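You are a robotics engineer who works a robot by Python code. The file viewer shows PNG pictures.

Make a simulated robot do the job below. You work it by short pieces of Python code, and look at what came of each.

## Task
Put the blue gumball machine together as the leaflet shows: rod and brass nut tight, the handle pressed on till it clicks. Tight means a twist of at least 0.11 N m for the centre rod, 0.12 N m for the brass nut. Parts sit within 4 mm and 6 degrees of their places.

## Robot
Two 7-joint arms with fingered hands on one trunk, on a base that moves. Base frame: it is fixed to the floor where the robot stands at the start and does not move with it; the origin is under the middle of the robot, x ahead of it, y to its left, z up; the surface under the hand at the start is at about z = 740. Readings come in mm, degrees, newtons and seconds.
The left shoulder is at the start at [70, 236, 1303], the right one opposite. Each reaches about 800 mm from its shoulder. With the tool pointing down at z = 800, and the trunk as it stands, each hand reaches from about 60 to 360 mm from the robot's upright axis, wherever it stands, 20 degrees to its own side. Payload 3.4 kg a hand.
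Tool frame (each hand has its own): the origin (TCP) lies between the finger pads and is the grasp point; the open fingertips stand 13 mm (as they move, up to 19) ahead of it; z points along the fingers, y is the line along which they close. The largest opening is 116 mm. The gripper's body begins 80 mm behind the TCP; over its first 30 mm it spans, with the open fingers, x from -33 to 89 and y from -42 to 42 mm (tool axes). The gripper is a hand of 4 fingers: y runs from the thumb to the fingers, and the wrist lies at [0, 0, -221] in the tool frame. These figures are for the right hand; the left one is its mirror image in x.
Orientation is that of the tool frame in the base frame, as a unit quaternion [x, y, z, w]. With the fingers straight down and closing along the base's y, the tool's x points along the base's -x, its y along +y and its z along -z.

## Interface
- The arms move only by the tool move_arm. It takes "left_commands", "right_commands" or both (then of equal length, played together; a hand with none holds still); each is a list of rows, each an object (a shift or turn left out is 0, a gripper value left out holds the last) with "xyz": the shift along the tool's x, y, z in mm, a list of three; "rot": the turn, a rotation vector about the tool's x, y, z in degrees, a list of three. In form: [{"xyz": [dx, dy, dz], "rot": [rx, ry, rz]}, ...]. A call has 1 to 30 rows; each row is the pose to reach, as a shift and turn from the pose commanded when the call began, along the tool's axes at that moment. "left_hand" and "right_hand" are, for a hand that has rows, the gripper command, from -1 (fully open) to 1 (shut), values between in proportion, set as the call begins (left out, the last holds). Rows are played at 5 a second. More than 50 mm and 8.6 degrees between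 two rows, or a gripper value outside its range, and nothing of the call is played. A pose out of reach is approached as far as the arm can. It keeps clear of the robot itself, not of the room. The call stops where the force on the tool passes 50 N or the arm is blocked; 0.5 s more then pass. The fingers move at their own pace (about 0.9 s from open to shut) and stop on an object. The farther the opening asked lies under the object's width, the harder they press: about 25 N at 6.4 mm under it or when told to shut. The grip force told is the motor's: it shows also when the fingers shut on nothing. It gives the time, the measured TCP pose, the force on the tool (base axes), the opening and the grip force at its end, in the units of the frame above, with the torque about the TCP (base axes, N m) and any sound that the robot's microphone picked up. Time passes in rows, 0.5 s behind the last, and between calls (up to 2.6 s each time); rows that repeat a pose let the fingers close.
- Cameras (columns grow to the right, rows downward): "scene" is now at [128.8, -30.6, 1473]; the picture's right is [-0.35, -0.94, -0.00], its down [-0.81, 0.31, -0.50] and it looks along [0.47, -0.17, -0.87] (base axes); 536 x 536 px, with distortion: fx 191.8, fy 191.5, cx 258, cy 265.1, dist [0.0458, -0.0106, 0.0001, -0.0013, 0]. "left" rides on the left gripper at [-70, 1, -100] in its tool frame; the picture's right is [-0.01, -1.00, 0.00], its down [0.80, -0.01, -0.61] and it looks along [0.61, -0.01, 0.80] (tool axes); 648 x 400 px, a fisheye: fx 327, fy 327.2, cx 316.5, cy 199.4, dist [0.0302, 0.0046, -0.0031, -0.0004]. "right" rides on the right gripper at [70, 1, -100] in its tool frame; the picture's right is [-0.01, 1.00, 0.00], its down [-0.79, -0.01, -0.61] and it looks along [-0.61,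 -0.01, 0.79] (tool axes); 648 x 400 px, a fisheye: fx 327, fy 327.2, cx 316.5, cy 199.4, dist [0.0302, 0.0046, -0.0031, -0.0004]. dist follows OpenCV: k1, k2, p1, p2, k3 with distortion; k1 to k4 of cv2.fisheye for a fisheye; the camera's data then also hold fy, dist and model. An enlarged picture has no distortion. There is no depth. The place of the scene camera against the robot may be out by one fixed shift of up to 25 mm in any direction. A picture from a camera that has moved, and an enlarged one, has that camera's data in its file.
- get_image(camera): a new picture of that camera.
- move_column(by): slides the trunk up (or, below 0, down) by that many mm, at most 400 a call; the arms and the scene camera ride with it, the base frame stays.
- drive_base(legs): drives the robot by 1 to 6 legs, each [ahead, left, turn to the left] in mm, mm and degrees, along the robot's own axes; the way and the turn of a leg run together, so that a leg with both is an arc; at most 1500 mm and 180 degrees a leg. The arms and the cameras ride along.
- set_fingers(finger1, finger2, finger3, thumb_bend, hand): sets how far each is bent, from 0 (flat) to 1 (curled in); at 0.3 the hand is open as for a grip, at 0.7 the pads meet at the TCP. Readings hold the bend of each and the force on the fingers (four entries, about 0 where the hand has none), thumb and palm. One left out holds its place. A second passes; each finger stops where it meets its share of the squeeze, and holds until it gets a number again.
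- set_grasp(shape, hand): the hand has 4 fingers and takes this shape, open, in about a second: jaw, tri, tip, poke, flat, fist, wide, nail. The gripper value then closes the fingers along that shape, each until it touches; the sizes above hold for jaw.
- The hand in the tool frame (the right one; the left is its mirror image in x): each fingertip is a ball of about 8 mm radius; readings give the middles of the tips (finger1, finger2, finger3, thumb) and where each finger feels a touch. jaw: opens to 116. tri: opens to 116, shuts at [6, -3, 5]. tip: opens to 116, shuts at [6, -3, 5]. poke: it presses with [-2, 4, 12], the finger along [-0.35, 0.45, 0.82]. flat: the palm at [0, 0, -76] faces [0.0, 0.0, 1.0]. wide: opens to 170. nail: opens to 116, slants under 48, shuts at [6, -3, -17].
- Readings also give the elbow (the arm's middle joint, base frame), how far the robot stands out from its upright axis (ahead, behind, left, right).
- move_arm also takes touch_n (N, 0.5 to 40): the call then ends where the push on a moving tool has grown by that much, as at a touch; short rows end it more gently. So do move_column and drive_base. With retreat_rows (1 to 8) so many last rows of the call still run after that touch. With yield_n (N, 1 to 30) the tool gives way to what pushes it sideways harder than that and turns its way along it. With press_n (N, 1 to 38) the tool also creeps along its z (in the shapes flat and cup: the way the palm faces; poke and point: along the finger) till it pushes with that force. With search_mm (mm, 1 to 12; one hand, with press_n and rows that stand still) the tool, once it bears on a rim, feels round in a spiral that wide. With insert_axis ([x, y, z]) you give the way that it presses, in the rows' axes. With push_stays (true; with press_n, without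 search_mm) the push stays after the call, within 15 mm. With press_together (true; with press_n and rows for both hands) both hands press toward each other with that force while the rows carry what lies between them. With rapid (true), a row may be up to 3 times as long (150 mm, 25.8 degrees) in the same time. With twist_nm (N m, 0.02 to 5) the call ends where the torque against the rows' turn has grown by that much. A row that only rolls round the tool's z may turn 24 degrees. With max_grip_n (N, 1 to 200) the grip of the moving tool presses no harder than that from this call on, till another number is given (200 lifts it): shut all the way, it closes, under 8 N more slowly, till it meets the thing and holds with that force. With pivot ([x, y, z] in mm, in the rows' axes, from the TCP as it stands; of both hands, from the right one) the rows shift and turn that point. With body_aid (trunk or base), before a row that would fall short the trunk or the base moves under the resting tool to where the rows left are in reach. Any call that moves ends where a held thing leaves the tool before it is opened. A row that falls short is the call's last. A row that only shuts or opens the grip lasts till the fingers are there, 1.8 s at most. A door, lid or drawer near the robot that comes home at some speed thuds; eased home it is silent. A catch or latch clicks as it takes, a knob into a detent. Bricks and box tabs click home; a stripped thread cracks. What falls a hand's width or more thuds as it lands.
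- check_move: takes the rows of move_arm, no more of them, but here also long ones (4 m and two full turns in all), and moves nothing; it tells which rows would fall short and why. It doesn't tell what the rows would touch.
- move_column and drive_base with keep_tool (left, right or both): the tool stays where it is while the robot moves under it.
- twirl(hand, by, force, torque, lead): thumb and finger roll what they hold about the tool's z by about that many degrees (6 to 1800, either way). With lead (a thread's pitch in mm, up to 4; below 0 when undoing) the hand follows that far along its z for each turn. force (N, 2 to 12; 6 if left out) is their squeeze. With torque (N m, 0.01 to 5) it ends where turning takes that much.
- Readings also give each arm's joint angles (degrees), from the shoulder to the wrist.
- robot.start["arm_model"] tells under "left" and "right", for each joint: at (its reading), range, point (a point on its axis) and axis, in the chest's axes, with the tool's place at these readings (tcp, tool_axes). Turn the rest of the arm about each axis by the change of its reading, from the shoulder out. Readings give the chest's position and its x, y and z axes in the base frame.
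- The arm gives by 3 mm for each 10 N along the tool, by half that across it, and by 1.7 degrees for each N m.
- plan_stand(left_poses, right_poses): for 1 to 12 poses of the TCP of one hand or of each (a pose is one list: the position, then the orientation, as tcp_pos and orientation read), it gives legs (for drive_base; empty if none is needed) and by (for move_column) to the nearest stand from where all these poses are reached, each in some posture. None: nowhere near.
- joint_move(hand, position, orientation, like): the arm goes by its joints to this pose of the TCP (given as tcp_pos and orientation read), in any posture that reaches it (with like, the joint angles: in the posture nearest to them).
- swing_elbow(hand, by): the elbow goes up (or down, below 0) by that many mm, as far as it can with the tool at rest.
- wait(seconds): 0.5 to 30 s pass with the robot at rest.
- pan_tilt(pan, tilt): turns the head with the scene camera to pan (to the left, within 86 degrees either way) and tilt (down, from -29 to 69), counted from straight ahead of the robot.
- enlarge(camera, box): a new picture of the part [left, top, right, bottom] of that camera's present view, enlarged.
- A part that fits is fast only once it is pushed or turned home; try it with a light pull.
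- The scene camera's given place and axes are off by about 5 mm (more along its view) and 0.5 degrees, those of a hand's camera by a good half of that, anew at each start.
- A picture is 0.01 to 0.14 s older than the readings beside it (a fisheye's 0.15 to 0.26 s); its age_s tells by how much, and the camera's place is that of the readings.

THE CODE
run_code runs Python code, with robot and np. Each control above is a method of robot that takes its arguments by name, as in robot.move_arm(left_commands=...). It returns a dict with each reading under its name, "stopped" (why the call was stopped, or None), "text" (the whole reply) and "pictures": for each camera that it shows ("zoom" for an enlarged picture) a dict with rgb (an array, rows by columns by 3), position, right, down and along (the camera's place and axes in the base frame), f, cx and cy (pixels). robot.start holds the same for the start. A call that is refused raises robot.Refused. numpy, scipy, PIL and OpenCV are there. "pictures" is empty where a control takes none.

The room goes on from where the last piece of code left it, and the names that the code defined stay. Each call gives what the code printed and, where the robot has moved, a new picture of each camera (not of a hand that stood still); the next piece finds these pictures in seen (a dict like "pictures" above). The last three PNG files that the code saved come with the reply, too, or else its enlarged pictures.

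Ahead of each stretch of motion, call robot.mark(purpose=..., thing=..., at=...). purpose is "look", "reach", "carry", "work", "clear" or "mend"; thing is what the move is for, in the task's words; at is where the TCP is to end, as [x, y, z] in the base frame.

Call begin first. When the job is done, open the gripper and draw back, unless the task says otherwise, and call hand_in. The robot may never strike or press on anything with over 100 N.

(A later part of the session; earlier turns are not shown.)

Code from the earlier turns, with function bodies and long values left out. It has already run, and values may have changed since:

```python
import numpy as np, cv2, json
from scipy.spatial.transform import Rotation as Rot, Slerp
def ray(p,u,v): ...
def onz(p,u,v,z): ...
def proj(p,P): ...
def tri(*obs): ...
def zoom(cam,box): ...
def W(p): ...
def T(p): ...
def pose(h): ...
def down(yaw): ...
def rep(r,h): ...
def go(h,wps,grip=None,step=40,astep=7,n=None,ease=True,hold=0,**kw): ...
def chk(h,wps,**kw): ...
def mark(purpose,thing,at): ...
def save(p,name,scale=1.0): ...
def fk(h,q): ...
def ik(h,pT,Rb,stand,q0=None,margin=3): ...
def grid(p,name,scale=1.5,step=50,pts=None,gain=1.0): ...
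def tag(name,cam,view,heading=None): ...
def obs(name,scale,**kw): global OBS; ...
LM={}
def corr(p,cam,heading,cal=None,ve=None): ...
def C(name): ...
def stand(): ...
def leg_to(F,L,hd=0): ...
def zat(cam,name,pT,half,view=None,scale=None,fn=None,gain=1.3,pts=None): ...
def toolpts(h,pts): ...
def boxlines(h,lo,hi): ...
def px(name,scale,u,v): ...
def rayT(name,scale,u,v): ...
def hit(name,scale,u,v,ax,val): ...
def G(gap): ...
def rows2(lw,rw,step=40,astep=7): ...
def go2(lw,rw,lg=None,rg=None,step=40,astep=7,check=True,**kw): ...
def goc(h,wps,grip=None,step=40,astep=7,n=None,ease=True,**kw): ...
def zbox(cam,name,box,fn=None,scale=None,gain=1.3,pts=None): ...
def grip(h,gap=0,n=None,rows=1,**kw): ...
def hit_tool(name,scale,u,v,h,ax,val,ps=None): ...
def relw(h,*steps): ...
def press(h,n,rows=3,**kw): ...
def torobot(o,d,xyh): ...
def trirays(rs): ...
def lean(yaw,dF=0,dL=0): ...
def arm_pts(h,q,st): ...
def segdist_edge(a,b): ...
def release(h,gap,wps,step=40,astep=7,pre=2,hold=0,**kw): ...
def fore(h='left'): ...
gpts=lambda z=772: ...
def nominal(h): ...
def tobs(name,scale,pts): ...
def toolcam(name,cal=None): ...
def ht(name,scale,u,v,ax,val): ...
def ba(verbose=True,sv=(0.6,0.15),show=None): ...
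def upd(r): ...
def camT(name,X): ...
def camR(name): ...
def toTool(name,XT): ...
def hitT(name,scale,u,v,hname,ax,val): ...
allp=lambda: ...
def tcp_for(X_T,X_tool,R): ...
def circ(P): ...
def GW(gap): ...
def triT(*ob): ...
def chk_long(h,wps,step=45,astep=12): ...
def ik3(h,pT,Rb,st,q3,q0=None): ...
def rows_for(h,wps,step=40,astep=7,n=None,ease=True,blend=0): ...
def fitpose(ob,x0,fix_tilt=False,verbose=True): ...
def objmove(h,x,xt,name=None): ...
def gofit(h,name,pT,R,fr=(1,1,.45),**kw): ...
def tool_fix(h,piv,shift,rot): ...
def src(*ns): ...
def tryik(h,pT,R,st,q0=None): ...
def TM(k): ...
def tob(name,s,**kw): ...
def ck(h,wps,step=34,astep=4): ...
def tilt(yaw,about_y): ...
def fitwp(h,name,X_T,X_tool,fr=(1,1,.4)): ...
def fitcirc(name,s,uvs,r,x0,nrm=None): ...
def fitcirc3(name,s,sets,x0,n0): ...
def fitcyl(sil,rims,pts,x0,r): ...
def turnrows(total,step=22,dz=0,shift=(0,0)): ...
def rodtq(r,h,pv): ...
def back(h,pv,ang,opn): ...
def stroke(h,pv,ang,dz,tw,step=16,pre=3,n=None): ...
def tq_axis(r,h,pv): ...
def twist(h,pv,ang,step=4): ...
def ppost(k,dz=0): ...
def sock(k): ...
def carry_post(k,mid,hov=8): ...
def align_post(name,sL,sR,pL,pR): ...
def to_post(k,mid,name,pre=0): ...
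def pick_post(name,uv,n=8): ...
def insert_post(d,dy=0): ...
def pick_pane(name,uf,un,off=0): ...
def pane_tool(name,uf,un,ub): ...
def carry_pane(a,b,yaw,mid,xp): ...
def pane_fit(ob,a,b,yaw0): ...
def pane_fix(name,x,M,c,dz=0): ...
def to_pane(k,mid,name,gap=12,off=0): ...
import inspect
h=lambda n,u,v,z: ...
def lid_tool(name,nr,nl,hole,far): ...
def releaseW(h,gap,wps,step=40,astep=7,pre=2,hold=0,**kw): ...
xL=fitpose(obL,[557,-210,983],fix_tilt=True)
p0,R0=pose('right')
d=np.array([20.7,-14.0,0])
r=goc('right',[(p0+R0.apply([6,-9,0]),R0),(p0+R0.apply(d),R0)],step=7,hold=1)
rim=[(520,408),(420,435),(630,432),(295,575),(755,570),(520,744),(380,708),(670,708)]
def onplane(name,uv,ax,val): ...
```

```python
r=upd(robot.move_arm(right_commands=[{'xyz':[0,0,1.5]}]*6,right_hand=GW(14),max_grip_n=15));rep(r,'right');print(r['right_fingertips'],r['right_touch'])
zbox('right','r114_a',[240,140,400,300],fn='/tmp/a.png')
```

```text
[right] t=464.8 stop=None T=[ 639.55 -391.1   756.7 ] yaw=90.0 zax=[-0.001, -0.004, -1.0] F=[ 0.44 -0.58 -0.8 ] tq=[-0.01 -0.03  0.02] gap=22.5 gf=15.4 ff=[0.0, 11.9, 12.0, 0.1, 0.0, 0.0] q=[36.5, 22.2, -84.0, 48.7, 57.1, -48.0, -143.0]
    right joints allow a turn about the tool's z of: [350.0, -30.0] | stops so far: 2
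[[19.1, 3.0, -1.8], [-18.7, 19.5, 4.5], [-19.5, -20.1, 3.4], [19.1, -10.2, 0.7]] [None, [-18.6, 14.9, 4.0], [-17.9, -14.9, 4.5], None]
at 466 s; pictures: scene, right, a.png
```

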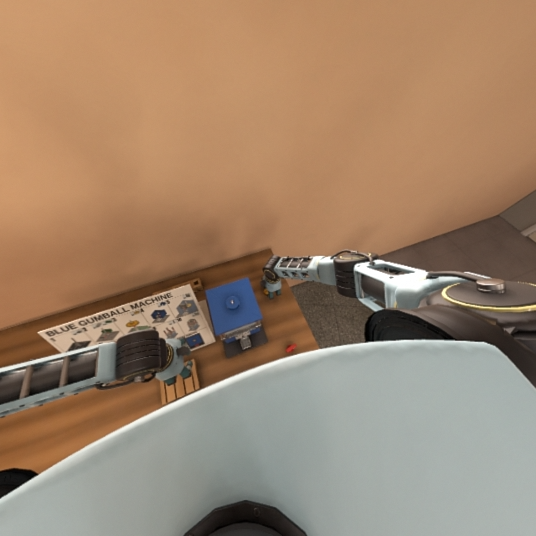

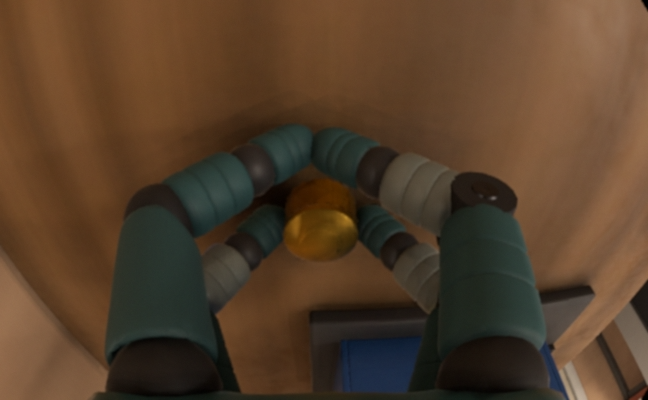

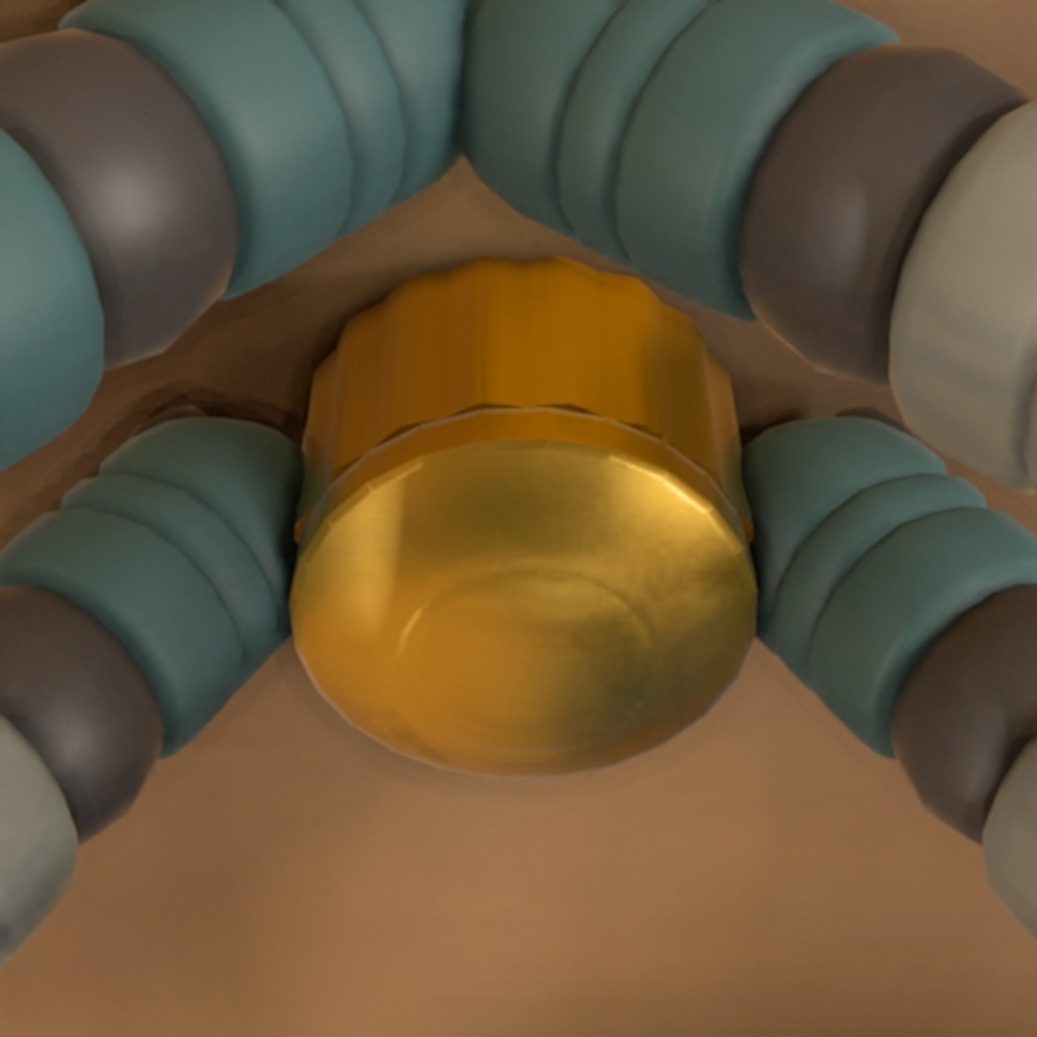

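```python
R1=down(144)
pe=tcp_for([557.6,-210,1019],[-19.8,-0.3,16.2],R1);print(T(pe))
mark('carry','brass nut',pe-[0,0,16])
wps=[(W([639,-391,800]),down(90)),(W([634,-388,905]),down(102)),(W([622,-366,1012]),down(120)),(W([596,-292,1046]),down(134)),(pe+W([3,-8,9]),R1),(pe,R1)]
r=goc('right',wps,step=34,astep=8,hold=2);print(r['right_fingertips'],r['right_touch'])
zbox('right','r115_a',[240,140,400,300],fn='/tmp/a.png')
zbox('right','r115_b',[90,0,550,400],fn='/tmp/b.png')
zat('scene','s115_a',[557.6,-210,1010],20,fn='/tmp/c.png')
```

```text
[ 573.44 -221.88 1035.2 ]
[right] t=469.9 stop=None T=[ 569.72 -221.9  1031.7 ] yaw=144.1 zax=[0.002, -0.002, -1.0] F=[-0.43 -0.27 -1.4 ] tq=[-0.03 -0.01  0.  ] gap=22.5 gf=15.0 ff=[0.0, 11.8, 11.8, 0.0, 0.0, 0.0] q=[60.6, 27.0, -88.8, 111.8, 60.9, -88.5, -149.0]
    right joints allow a turn about the tool's z of: [350.0, -30.0] | stops so far: 2
[[19.1, 3.0, -1.8], [-18.7, 19.5, 4.5], [-19.5, -20.1, 3.4], [19.1, -10.2, 0.7]] [None, [-19.7, 14.2, 4.6], [-18.4, -15.3, 4.0], None]
at 474 s; pictures: scene, right, a.png, b.png, c.png
```

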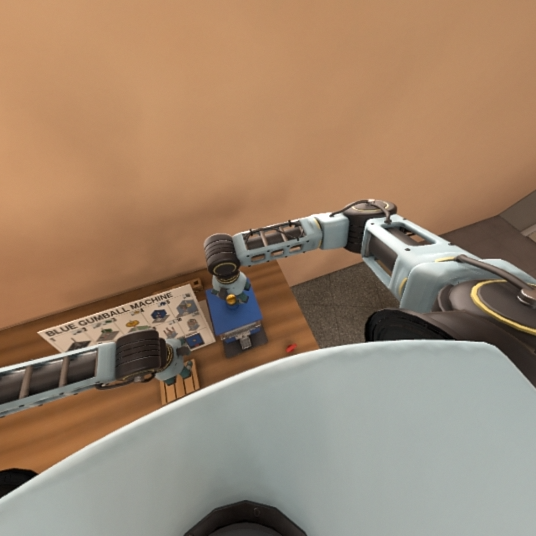

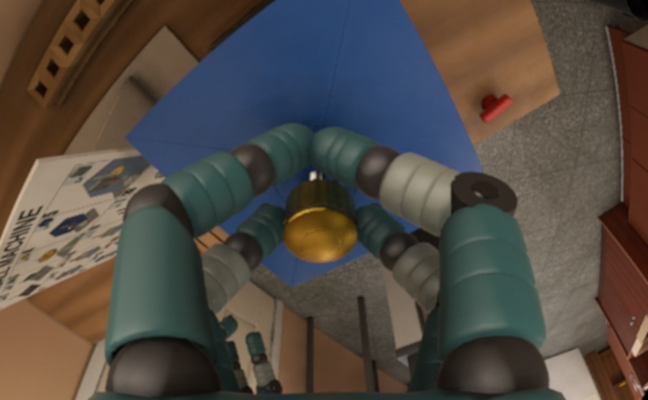

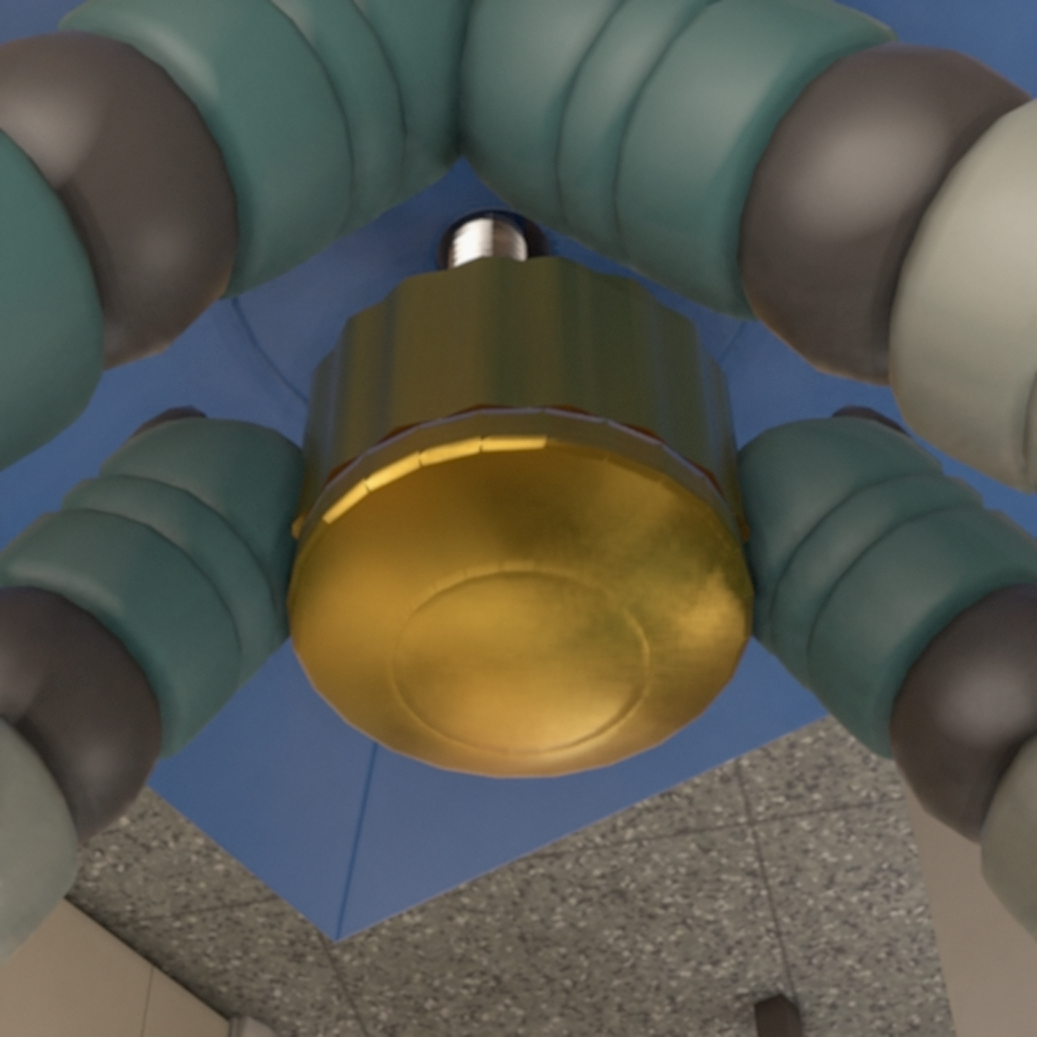

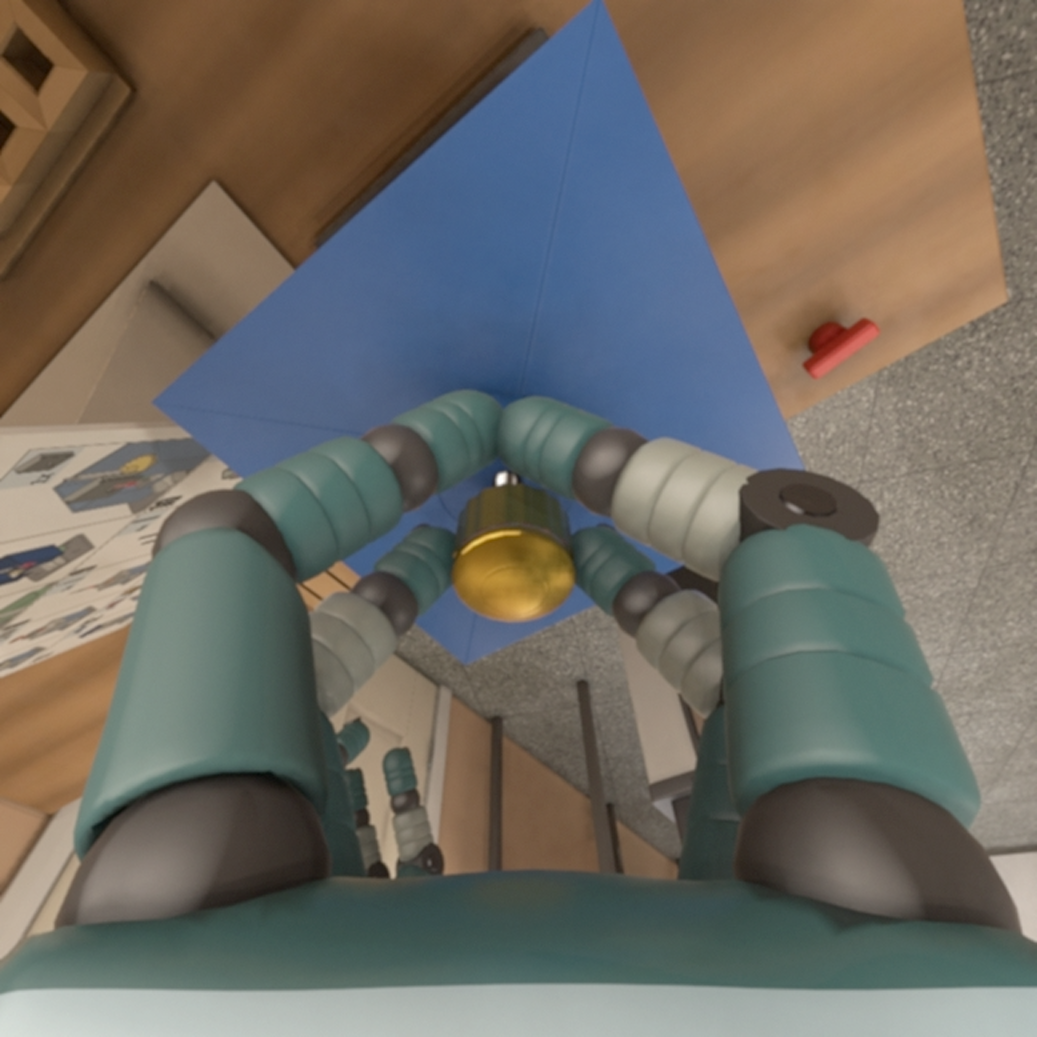

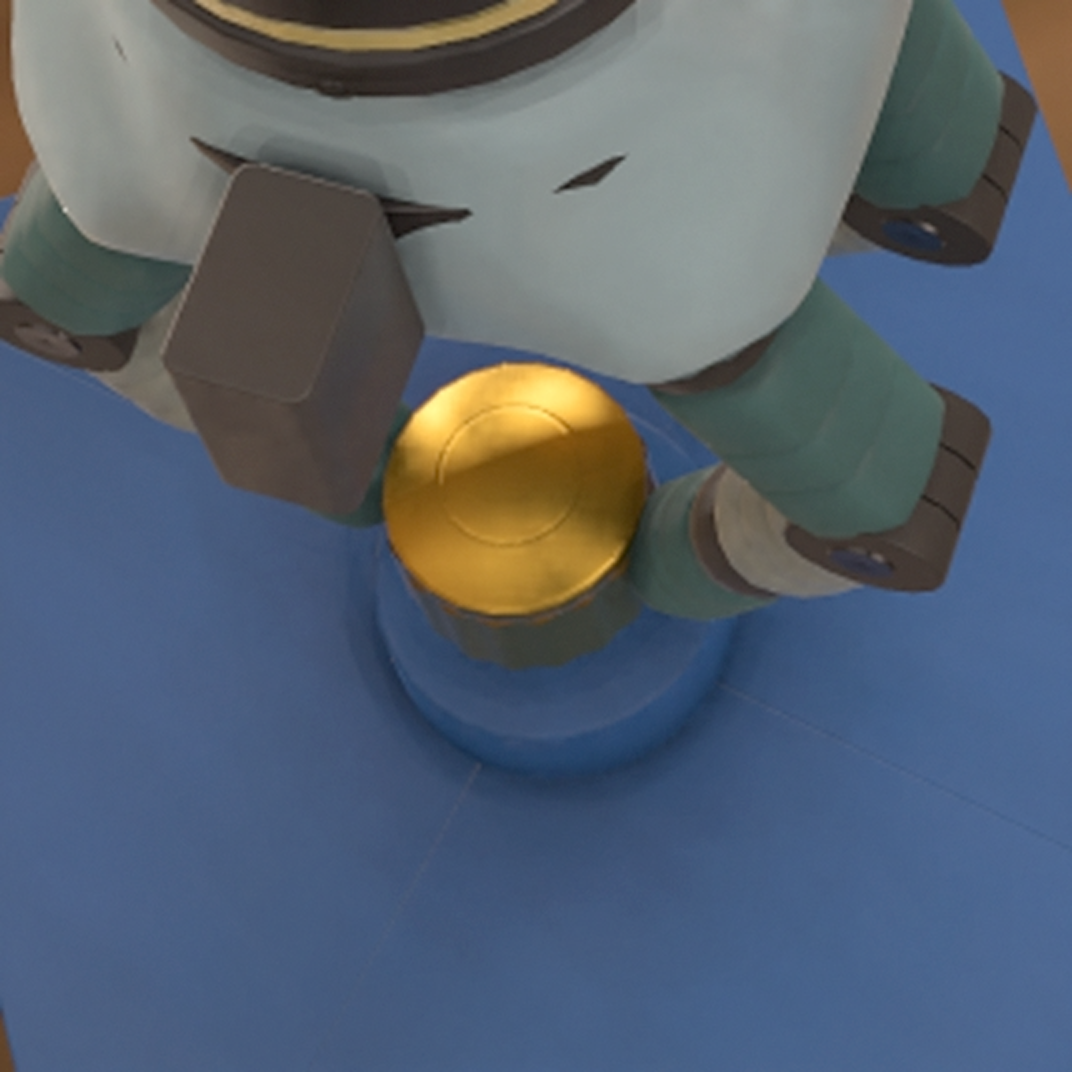

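```python
obs('s110_a',2,K_nl=(318,860),K_nr=(876,658),K_fl=(192,331),K_fr=(698,171))
obs('s110_b',2,K_hole=(550,543))
obs('r115_b',1.6,K_fr=(599,0),K_fl=(153,403),K_nl=(467,663))
obs('r115_a',1.6,K_nl=(337,941))
for k,v in dict(K_nl=[-75,75,0],K_nr=[-75,-75,0],K_fl=[75,75,0],K_fr=[75,-75,0],K_hole=[0,0,16.2]).items():
    LM[k]=xL[:3]+Rot.from_rotvec(np.radians(xL[3:])).apply(v)
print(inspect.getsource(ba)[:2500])
print(camT('r115_a',[0,0,0]),camT('r115_b',[0,0,0]),T(pose('right')[0]))
```

```text
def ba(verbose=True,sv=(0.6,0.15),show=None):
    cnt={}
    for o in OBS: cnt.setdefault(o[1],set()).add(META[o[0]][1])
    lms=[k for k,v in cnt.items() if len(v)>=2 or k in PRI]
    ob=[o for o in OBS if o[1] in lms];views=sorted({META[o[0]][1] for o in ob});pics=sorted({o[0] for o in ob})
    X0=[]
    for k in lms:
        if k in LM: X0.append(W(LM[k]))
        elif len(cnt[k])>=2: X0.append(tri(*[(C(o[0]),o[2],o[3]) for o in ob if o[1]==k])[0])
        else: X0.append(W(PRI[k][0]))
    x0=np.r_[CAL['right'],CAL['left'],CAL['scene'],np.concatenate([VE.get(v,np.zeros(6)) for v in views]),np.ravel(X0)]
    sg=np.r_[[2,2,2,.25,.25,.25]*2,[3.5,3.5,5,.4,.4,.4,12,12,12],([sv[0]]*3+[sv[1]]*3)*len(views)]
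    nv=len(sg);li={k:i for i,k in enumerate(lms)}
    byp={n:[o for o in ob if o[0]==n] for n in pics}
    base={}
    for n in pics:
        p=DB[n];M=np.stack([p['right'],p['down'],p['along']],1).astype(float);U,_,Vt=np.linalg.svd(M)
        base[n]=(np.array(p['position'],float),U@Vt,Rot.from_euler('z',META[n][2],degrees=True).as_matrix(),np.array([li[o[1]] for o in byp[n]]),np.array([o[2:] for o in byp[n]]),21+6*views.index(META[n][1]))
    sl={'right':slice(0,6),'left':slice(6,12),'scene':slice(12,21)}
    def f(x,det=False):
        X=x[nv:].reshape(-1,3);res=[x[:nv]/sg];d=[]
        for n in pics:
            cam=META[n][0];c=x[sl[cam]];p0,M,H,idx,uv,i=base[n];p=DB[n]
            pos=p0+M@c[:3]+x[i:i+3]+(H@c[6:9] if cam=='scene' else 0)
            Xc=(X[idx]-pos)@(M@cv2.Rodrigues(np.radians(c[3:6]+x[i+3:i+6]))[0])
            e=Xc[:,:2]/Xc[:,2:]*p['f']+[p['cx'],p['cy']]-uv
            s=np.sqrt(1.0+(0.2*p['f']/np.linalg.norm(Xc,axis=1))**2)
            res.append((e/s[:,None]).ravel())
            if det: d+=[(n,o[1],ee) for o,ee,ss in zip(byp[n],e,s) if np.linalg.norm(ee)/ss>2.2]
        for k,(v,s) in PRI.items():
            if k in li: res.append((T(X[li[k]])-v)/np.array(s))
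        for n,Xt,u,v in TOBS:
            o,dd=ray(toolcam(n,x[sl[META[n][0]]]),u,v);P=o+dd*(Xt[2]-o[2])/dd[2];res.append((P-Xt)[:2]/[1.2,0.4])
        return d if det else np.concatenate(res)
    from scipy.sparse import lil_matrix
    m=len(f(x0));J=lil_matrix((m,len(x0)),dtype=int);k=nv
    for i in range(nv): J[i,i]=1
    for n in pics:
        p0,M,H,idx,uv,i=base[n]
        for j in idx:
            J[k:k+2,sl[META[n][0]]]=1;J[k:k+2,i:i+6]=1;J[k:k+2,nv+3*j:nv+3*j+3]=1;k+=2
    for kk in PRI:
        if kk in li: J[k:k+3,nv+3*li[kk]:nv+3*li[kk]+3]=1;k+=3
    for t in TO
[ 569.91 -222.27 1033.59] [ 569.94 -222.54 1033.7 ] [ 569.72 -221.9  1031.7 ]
at 474 s; pictures: none, as the robot has not moved
```

```python
ba(sv=(1.1,0.15),verbose=False)
for k in LM:
    if k.startswith('K_') or k=='rod_top': print(k,LM[k].round(2))
print('tcp',camT('r115_a',[0,0,0]))
print('hole by hand cam',hit('r115_a',1.6,493,250,2,999.5).round(2),'rod',hit('r115_a',1.6,487,250,2,999.5).round(2))
rim=[(515,441),(410,470),(630,465),(290,605),(751,600),(520,777),(380,742),(665,742)]
cN,e=fitcirc('r115_a',1.6,rim,14.65,[-19,0,0],[0,0,1]);print('nut rim',cN,e)
inner=[(392,660),(650,660),(520,571),(520,753)]
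print('inner',fitcirc('r115_a',1.6,inner,8,[-19,0,0],[0,0,1]))
for x_ in(-4,-5): print(x_,[onplane('r115_a',uv,0,x_).round(1) for uv in[(515,441),(515,408),(520,258)]])
print('nut by hand cam',camT('r115_a',cN),camT('r115_a',cN+[0,0,19]))
zr=camT('r115_a',cN)[2]
P=[hit('s115_a',2,*uv,2,zr) for uv in[(384,495),(648,485),(515,363),(515,614)]];print('nut by scene',np.mean(P,0).round(2),np.linalg.norm(P[0]-P[1]).round(1))
print('knob by scene',[np.linalg.norm((hit('s115_a',2,*uv,2,999.5)-[557.55,-210.4,0])[:2]).round(2) for uv in[(378,580),(430,690),(545,738),(650,700),(690,455)]])
print('rod in tool',toTool('r115_a',LM['rod_top']))
```

```text
rod_top [ 557.64 -209.97 1011.94]
K_nl [ 482.95 -134.33  983.32]
K_nr [ 480.91 -284.53  984.61]
K_fl [ 633.56 -136.49  983.37]
K_fr [ 631.3  -286.63  984.09]
K_hole [ 556.8  -210.43 1000.81]
tcp [ 569.73 -222.12 1033.48]
hole by hand cam [ 558.19 -210.92  999.5 ] rod [ 558.47 -210.54  999.5 ]
nut rim [-19.94  -0.54  -3.02] 0.28
inner (array([-19.8 ,  -0.65,  -6.96]), np.float64(0.03))
-4 [array([-4. , -1. , -4.3]), array([-4. , -1. , -1.1]), array([-4. , -0.5, 14.9])]
-5 [array([-5., -1., -3.]), array([-5. , -1. ,  0.1]), array([-5. , -0.5, 16.4])]
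nut by hand cam [ 553.85 -210.03 1036.45] [ 553.91 -210.03 1017.45]
nut by scene [ 554.47 -209.94 1036.45] 29.5
knob by scene [np.float64(20.17), np.float64(19.66), np.float64(20.52), np.float64(20.51), np.float64(21.3)]
rod in tool [-16.97  -2.76  21.5 ]
at 474 s; pictures: none, as the robot has not moved
```

```python
p0,R0=pose('right');d=W([3.4,-0.1,0])
mark('carry','brass nut',p0+d-[0,0,15])
r=go('right',[(p0+d*.6,R0),(p0+d,R0),(p0+d+[0,0,-.4],R0),(p0+d+[0,0,-18],R0)],step=1.6,touch_n=2.5,ease=False);print(r['right_touch'])
zbox('right','r116_a',[240,140,400,300],fn='/tmp/a.png')
zat('scene','s116_a',[557.6,-210,1010],20,fn='/tmp/c.png')
```

```text
[right] t=476.9 stop=stopped in row 11 (right hand): the force on the tool changed by as much as was asked; the commanded pose now lies on the row's line, as far along as the tool got T=[ 577.26 -221.97 1027.7 ] yaw=144.1 zax=[0.002, -0.0, -1.0] F=[0.24 0.2  0.3 ] tq=[ 0.02 -0.   -0.04] gap=22.5 gf=15.1 ff=[0.0, 12.5, 12.6, 0.0, 0.0, 0.1] q=[60.3, 27.0, -89.0, 110.2, 60.8, -87.4, -150.4]
    right joints allow a turn about the tool's z of: [350.0, -20.0] | stops so far: 2 | stopped in row 11 (right hand): the force on the tool changed by as much as was asked; the commanded pose now lies on the row's line, as far along as the tool got
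[None, [-18.2, 13.6, 4.0], [-18.0, -15.8, 3.8], None]
at 479 s; pictures: scene, right, a.png, c.png
```

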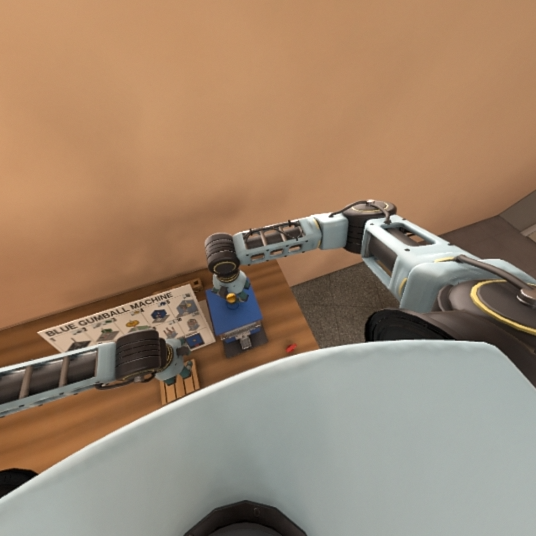

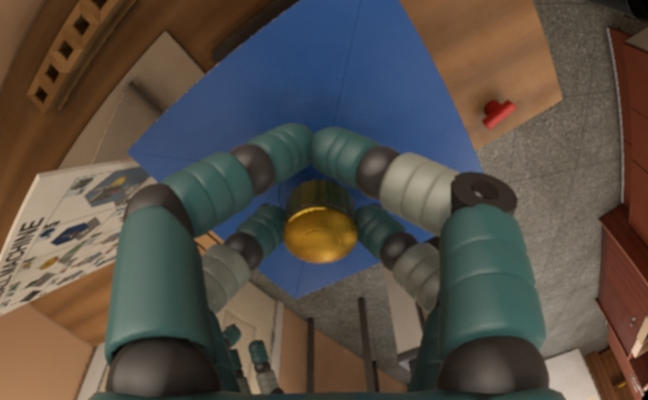

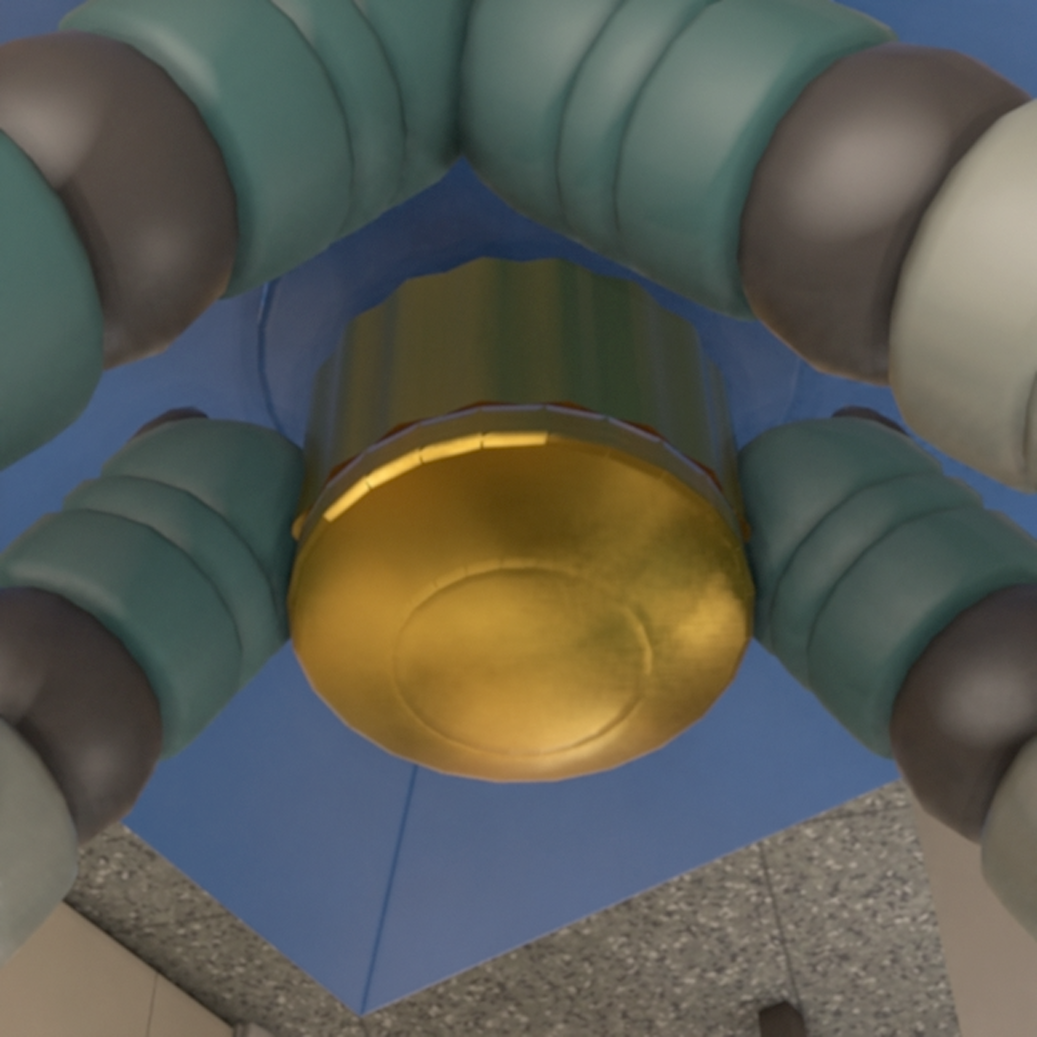

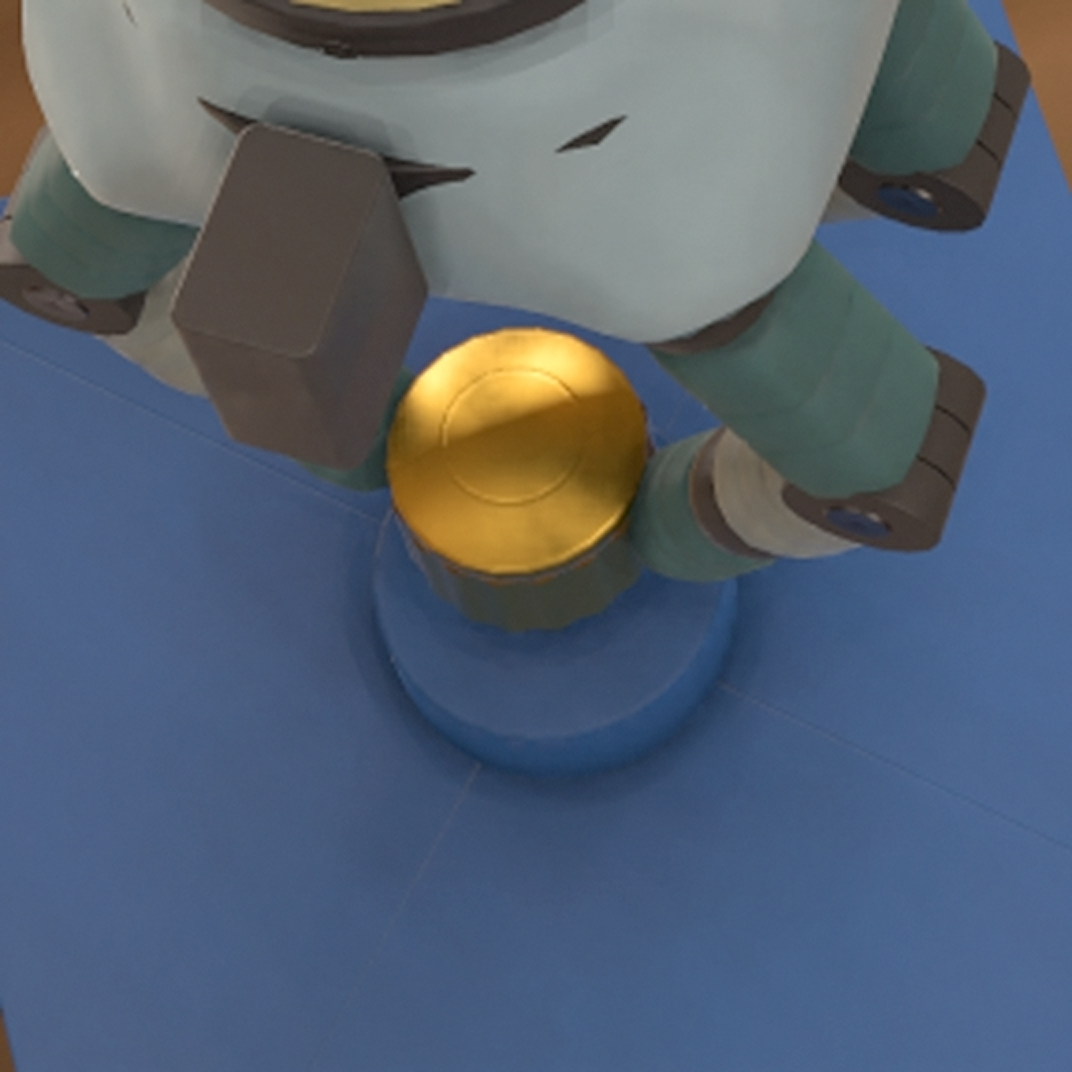

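```python
zbox('right','r116_b',[90,0,550,400],fn='/tmp/b.png')
rim=[(515,437),(410,467),(630,462),(290,605),(751,600),(520,782),(380,746),(665,746)]
cN,e=fitcirc('r116_a',1.6,rim,14.65,[-19,0,0],[0,0,1]);print('nut rim',cN,e)
obs('r116_a',1.6,K_nl=(362,1014))
P=[hit('s116_a',2,*uv,2,1031) for uv in[(388,458),(648,448),(518,327),(518,574)]];print('nut by scene',np.mean(P,0).round(2),np.linalg.norm(P[0]-P[1]).round(1))
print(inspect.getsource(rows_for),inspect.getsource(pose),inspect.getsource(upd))
```

```text
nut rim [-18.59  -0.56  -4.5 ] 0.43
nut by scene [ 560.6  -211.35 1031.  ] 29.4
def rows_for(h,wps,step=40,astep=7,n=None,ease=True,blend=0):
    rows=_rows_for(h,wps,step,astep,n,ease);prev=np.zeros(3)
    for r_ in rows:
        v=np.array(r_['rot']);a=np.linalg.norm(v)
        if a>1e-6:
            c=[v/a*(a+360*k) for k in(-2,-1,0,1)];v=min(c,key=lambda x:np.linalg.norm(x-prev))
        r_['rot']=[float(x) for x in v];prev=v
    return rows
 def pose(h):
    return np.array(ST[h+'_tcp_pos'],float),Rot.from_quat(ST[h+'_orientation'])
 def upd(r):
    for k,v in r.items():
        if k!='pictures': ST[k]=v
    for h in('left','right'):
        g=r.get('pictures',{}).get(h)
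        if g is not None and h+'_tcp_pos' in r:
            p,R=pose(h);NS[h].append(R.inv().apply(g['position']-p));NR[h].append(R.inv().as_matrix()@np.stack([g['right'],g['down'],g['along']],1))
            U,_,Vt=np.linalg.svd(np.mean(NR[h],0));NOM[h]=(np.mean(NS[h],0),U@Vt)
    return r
at 481 s; pictures: b.png
```

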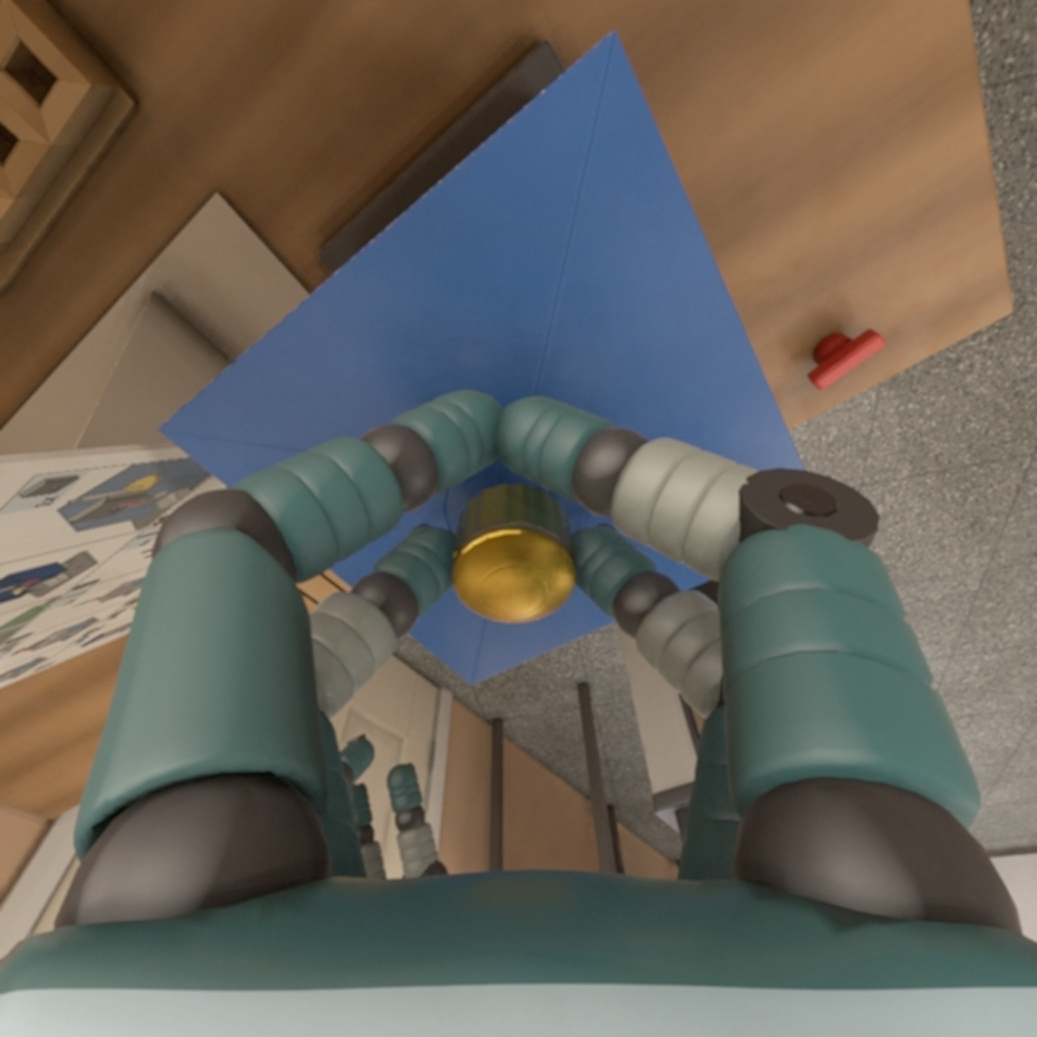

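```python
obs('r116_b',1.6,K_fr=(613,32),K_fl=(159,429),K_nl=(474,685))
ba(sv=(1.1,0.15),verbose=False)
print('tcp',camT('r116_a',[0,0,0]),'rod in tool',toTool('r116_a',LM['rod_top']))
print('nut foot',camT('r116_a',[-20.3,-0.5,16.0]))
print('knob rim',[hit('r116_a',1.6,*uv,2,999).round(1) for uv in[(262,330),(800,370),(270,410),(790,415)]])
print(fitcirc3('r116_a',1.6,[(rim,14.65,0),([(392,660),(652,660),(520,567),(520,756)],8,-3.9)],[-19,0,-3],[0,0,-1]))
print(fitcirc3('r115_a',1.6,[([(515,441),(410,470),(630,465),(290,605),(751,600),(520,777),(380,742),(665,742)],14.65,0),(inner,8,-3.9)],[-19,0,-3],[0,0,-1]))
```

```text
tcp [ 576.27 -223.65 1026.93] rod in tool [-23.12  -0.1   14.94]
nut foot [ 560.16 -211.35 1010.89]
knob rim [array([ 572.4, -196.3,  999. ]), array([ 545.1, -227.3,  999. ]), array([ 566.2, -191.9,  999. ]), array([ 541.8, -224.4,  999. ])]
(array([-19.82,  -0.58,  -3.18]), array([ 0.03, -0.01, -1.  ]), np.float64(0.32129286690471837))
(array([-19.92,  -0.6 ,  -3.01]), array([-0.  , -0.01, -1.  ]), np.float64(0.32398663577334297))
at 481 s; pictures: none, as the robot has not moved
```

```python
p0,R0=pose('right')
mark('mend','brass nut',p0+R0.apply([-2.9,0.45,-2]))
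rows=[{'xyz':[0,0,-2.5]},{'xyz':[-1.5,0.2,-2.8]}]+[{'xyz':[-2.8,0.45,-2.8]}]*3
r=upd(robot.move_arm(right_commands=rows));rep(r,'right')
zbox('right','r117_b',[90,0,550,400],fn='/tmp/b.png')
zbox('right','r117_a',[240,140,400,300],fn='/tmp/a.png')
zat('scene','s117_a',[557.6,-210,1010],20,fn='/tmp/c.png')
```

```text
[right] t=483.0 stop=None T=[ 574.61 -220.11 1028.5 ] yaw=144.1 zax=[0.004, -0.001, -1.0] F=[ 0.01 -0.85 -0.5 ] tq=[-0.02 -0.05  0.  ] gap=22.5 gf=15.5 ff=[0.0, 12.4, 12.5, 0.0, 0.1, 0.0] q=[60.5, 26.5, -88.9, 110.5, 60.8, -87.9, -149.8]
    right joints allow a turn about the tool's z of: [350.0, -30.0] | stops so far: 2
at 487 s; pictures: scene, right, b.png, a.png, c.png
```

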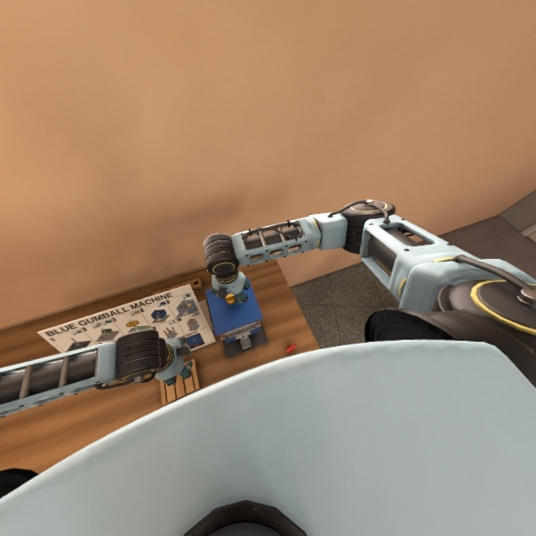

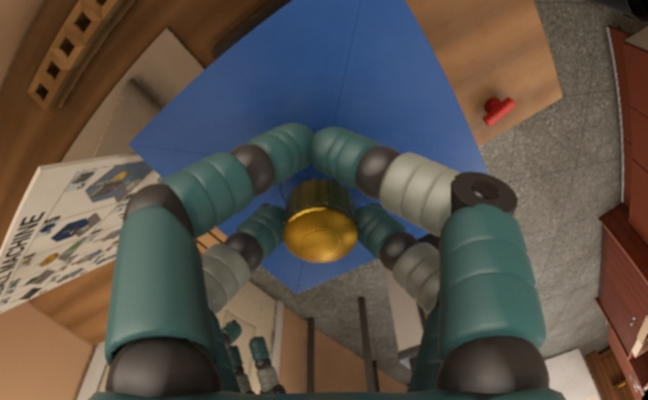

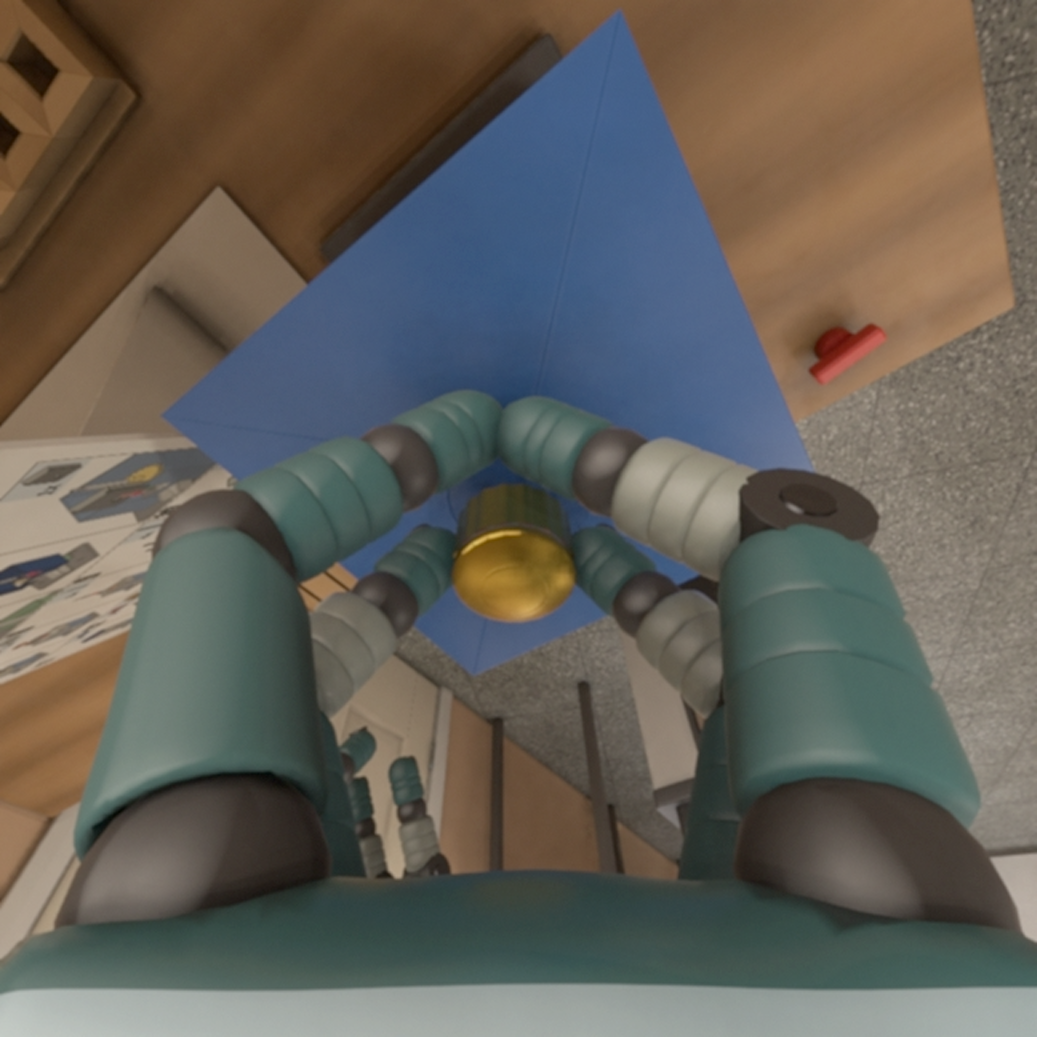

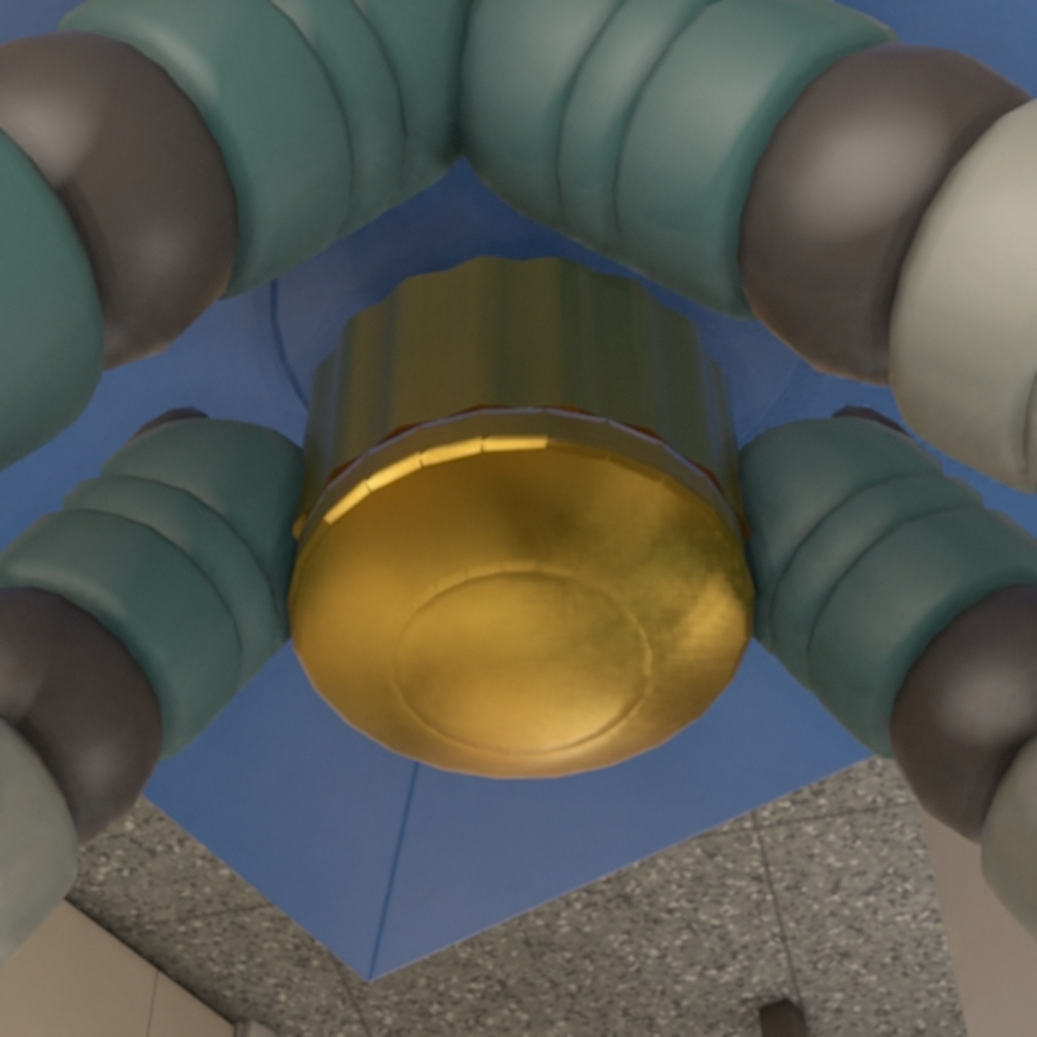

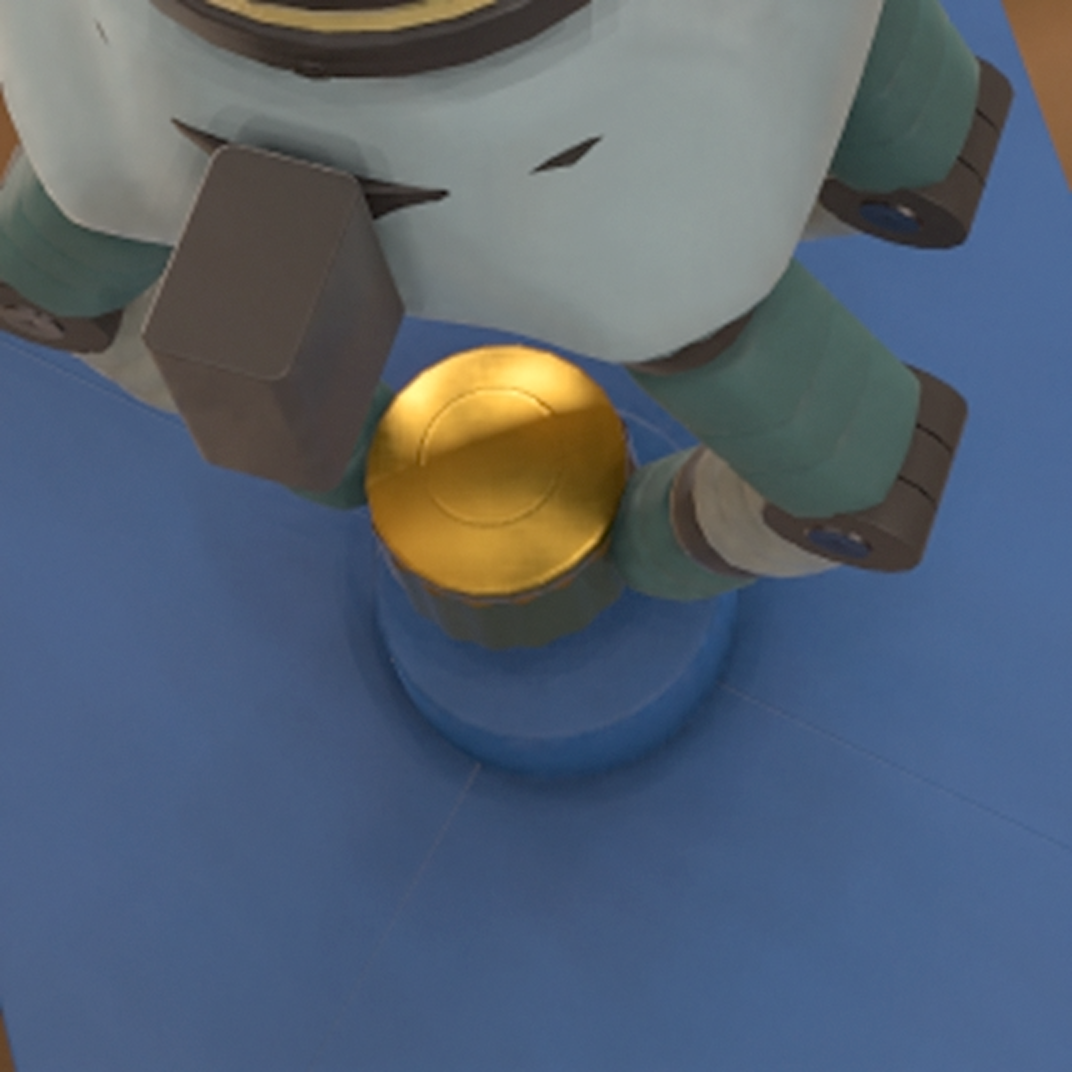

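```python
obs('r117_b',1.6,K_fr=(620,10),K_fl=(163,414),K_nl=(475,676))
obs('r117_a',1.6,K_nl=(370,980))
ba(sv=(1.1,0.15),verbose=False)
print('tcp',camT('r117_a',[0,0,0]),'rod in tool',toTool('r117_a',LM['rod_top']))
f_=camT('r117_a',[-19.9,-0.5,16.0]);print('nut foot',f_)
P=[hit('s117_a',2,*uv,2,f_[2]+19.2) for uv in[(366,477),(628,467),(497,345),(497,595)]];print('nut by scene',np.mean(P,0).round(2))
```

```text
tcp [ 574.41 -220.7  1029.22] rod in tool [-19.89   1.16  17.22]
nut foot [ 558.59 -208.69 1013.16]
nut by scene [ 558.81 -208.6  1032.36]
at 487 s; pictures: none, as the robot has not moved
```

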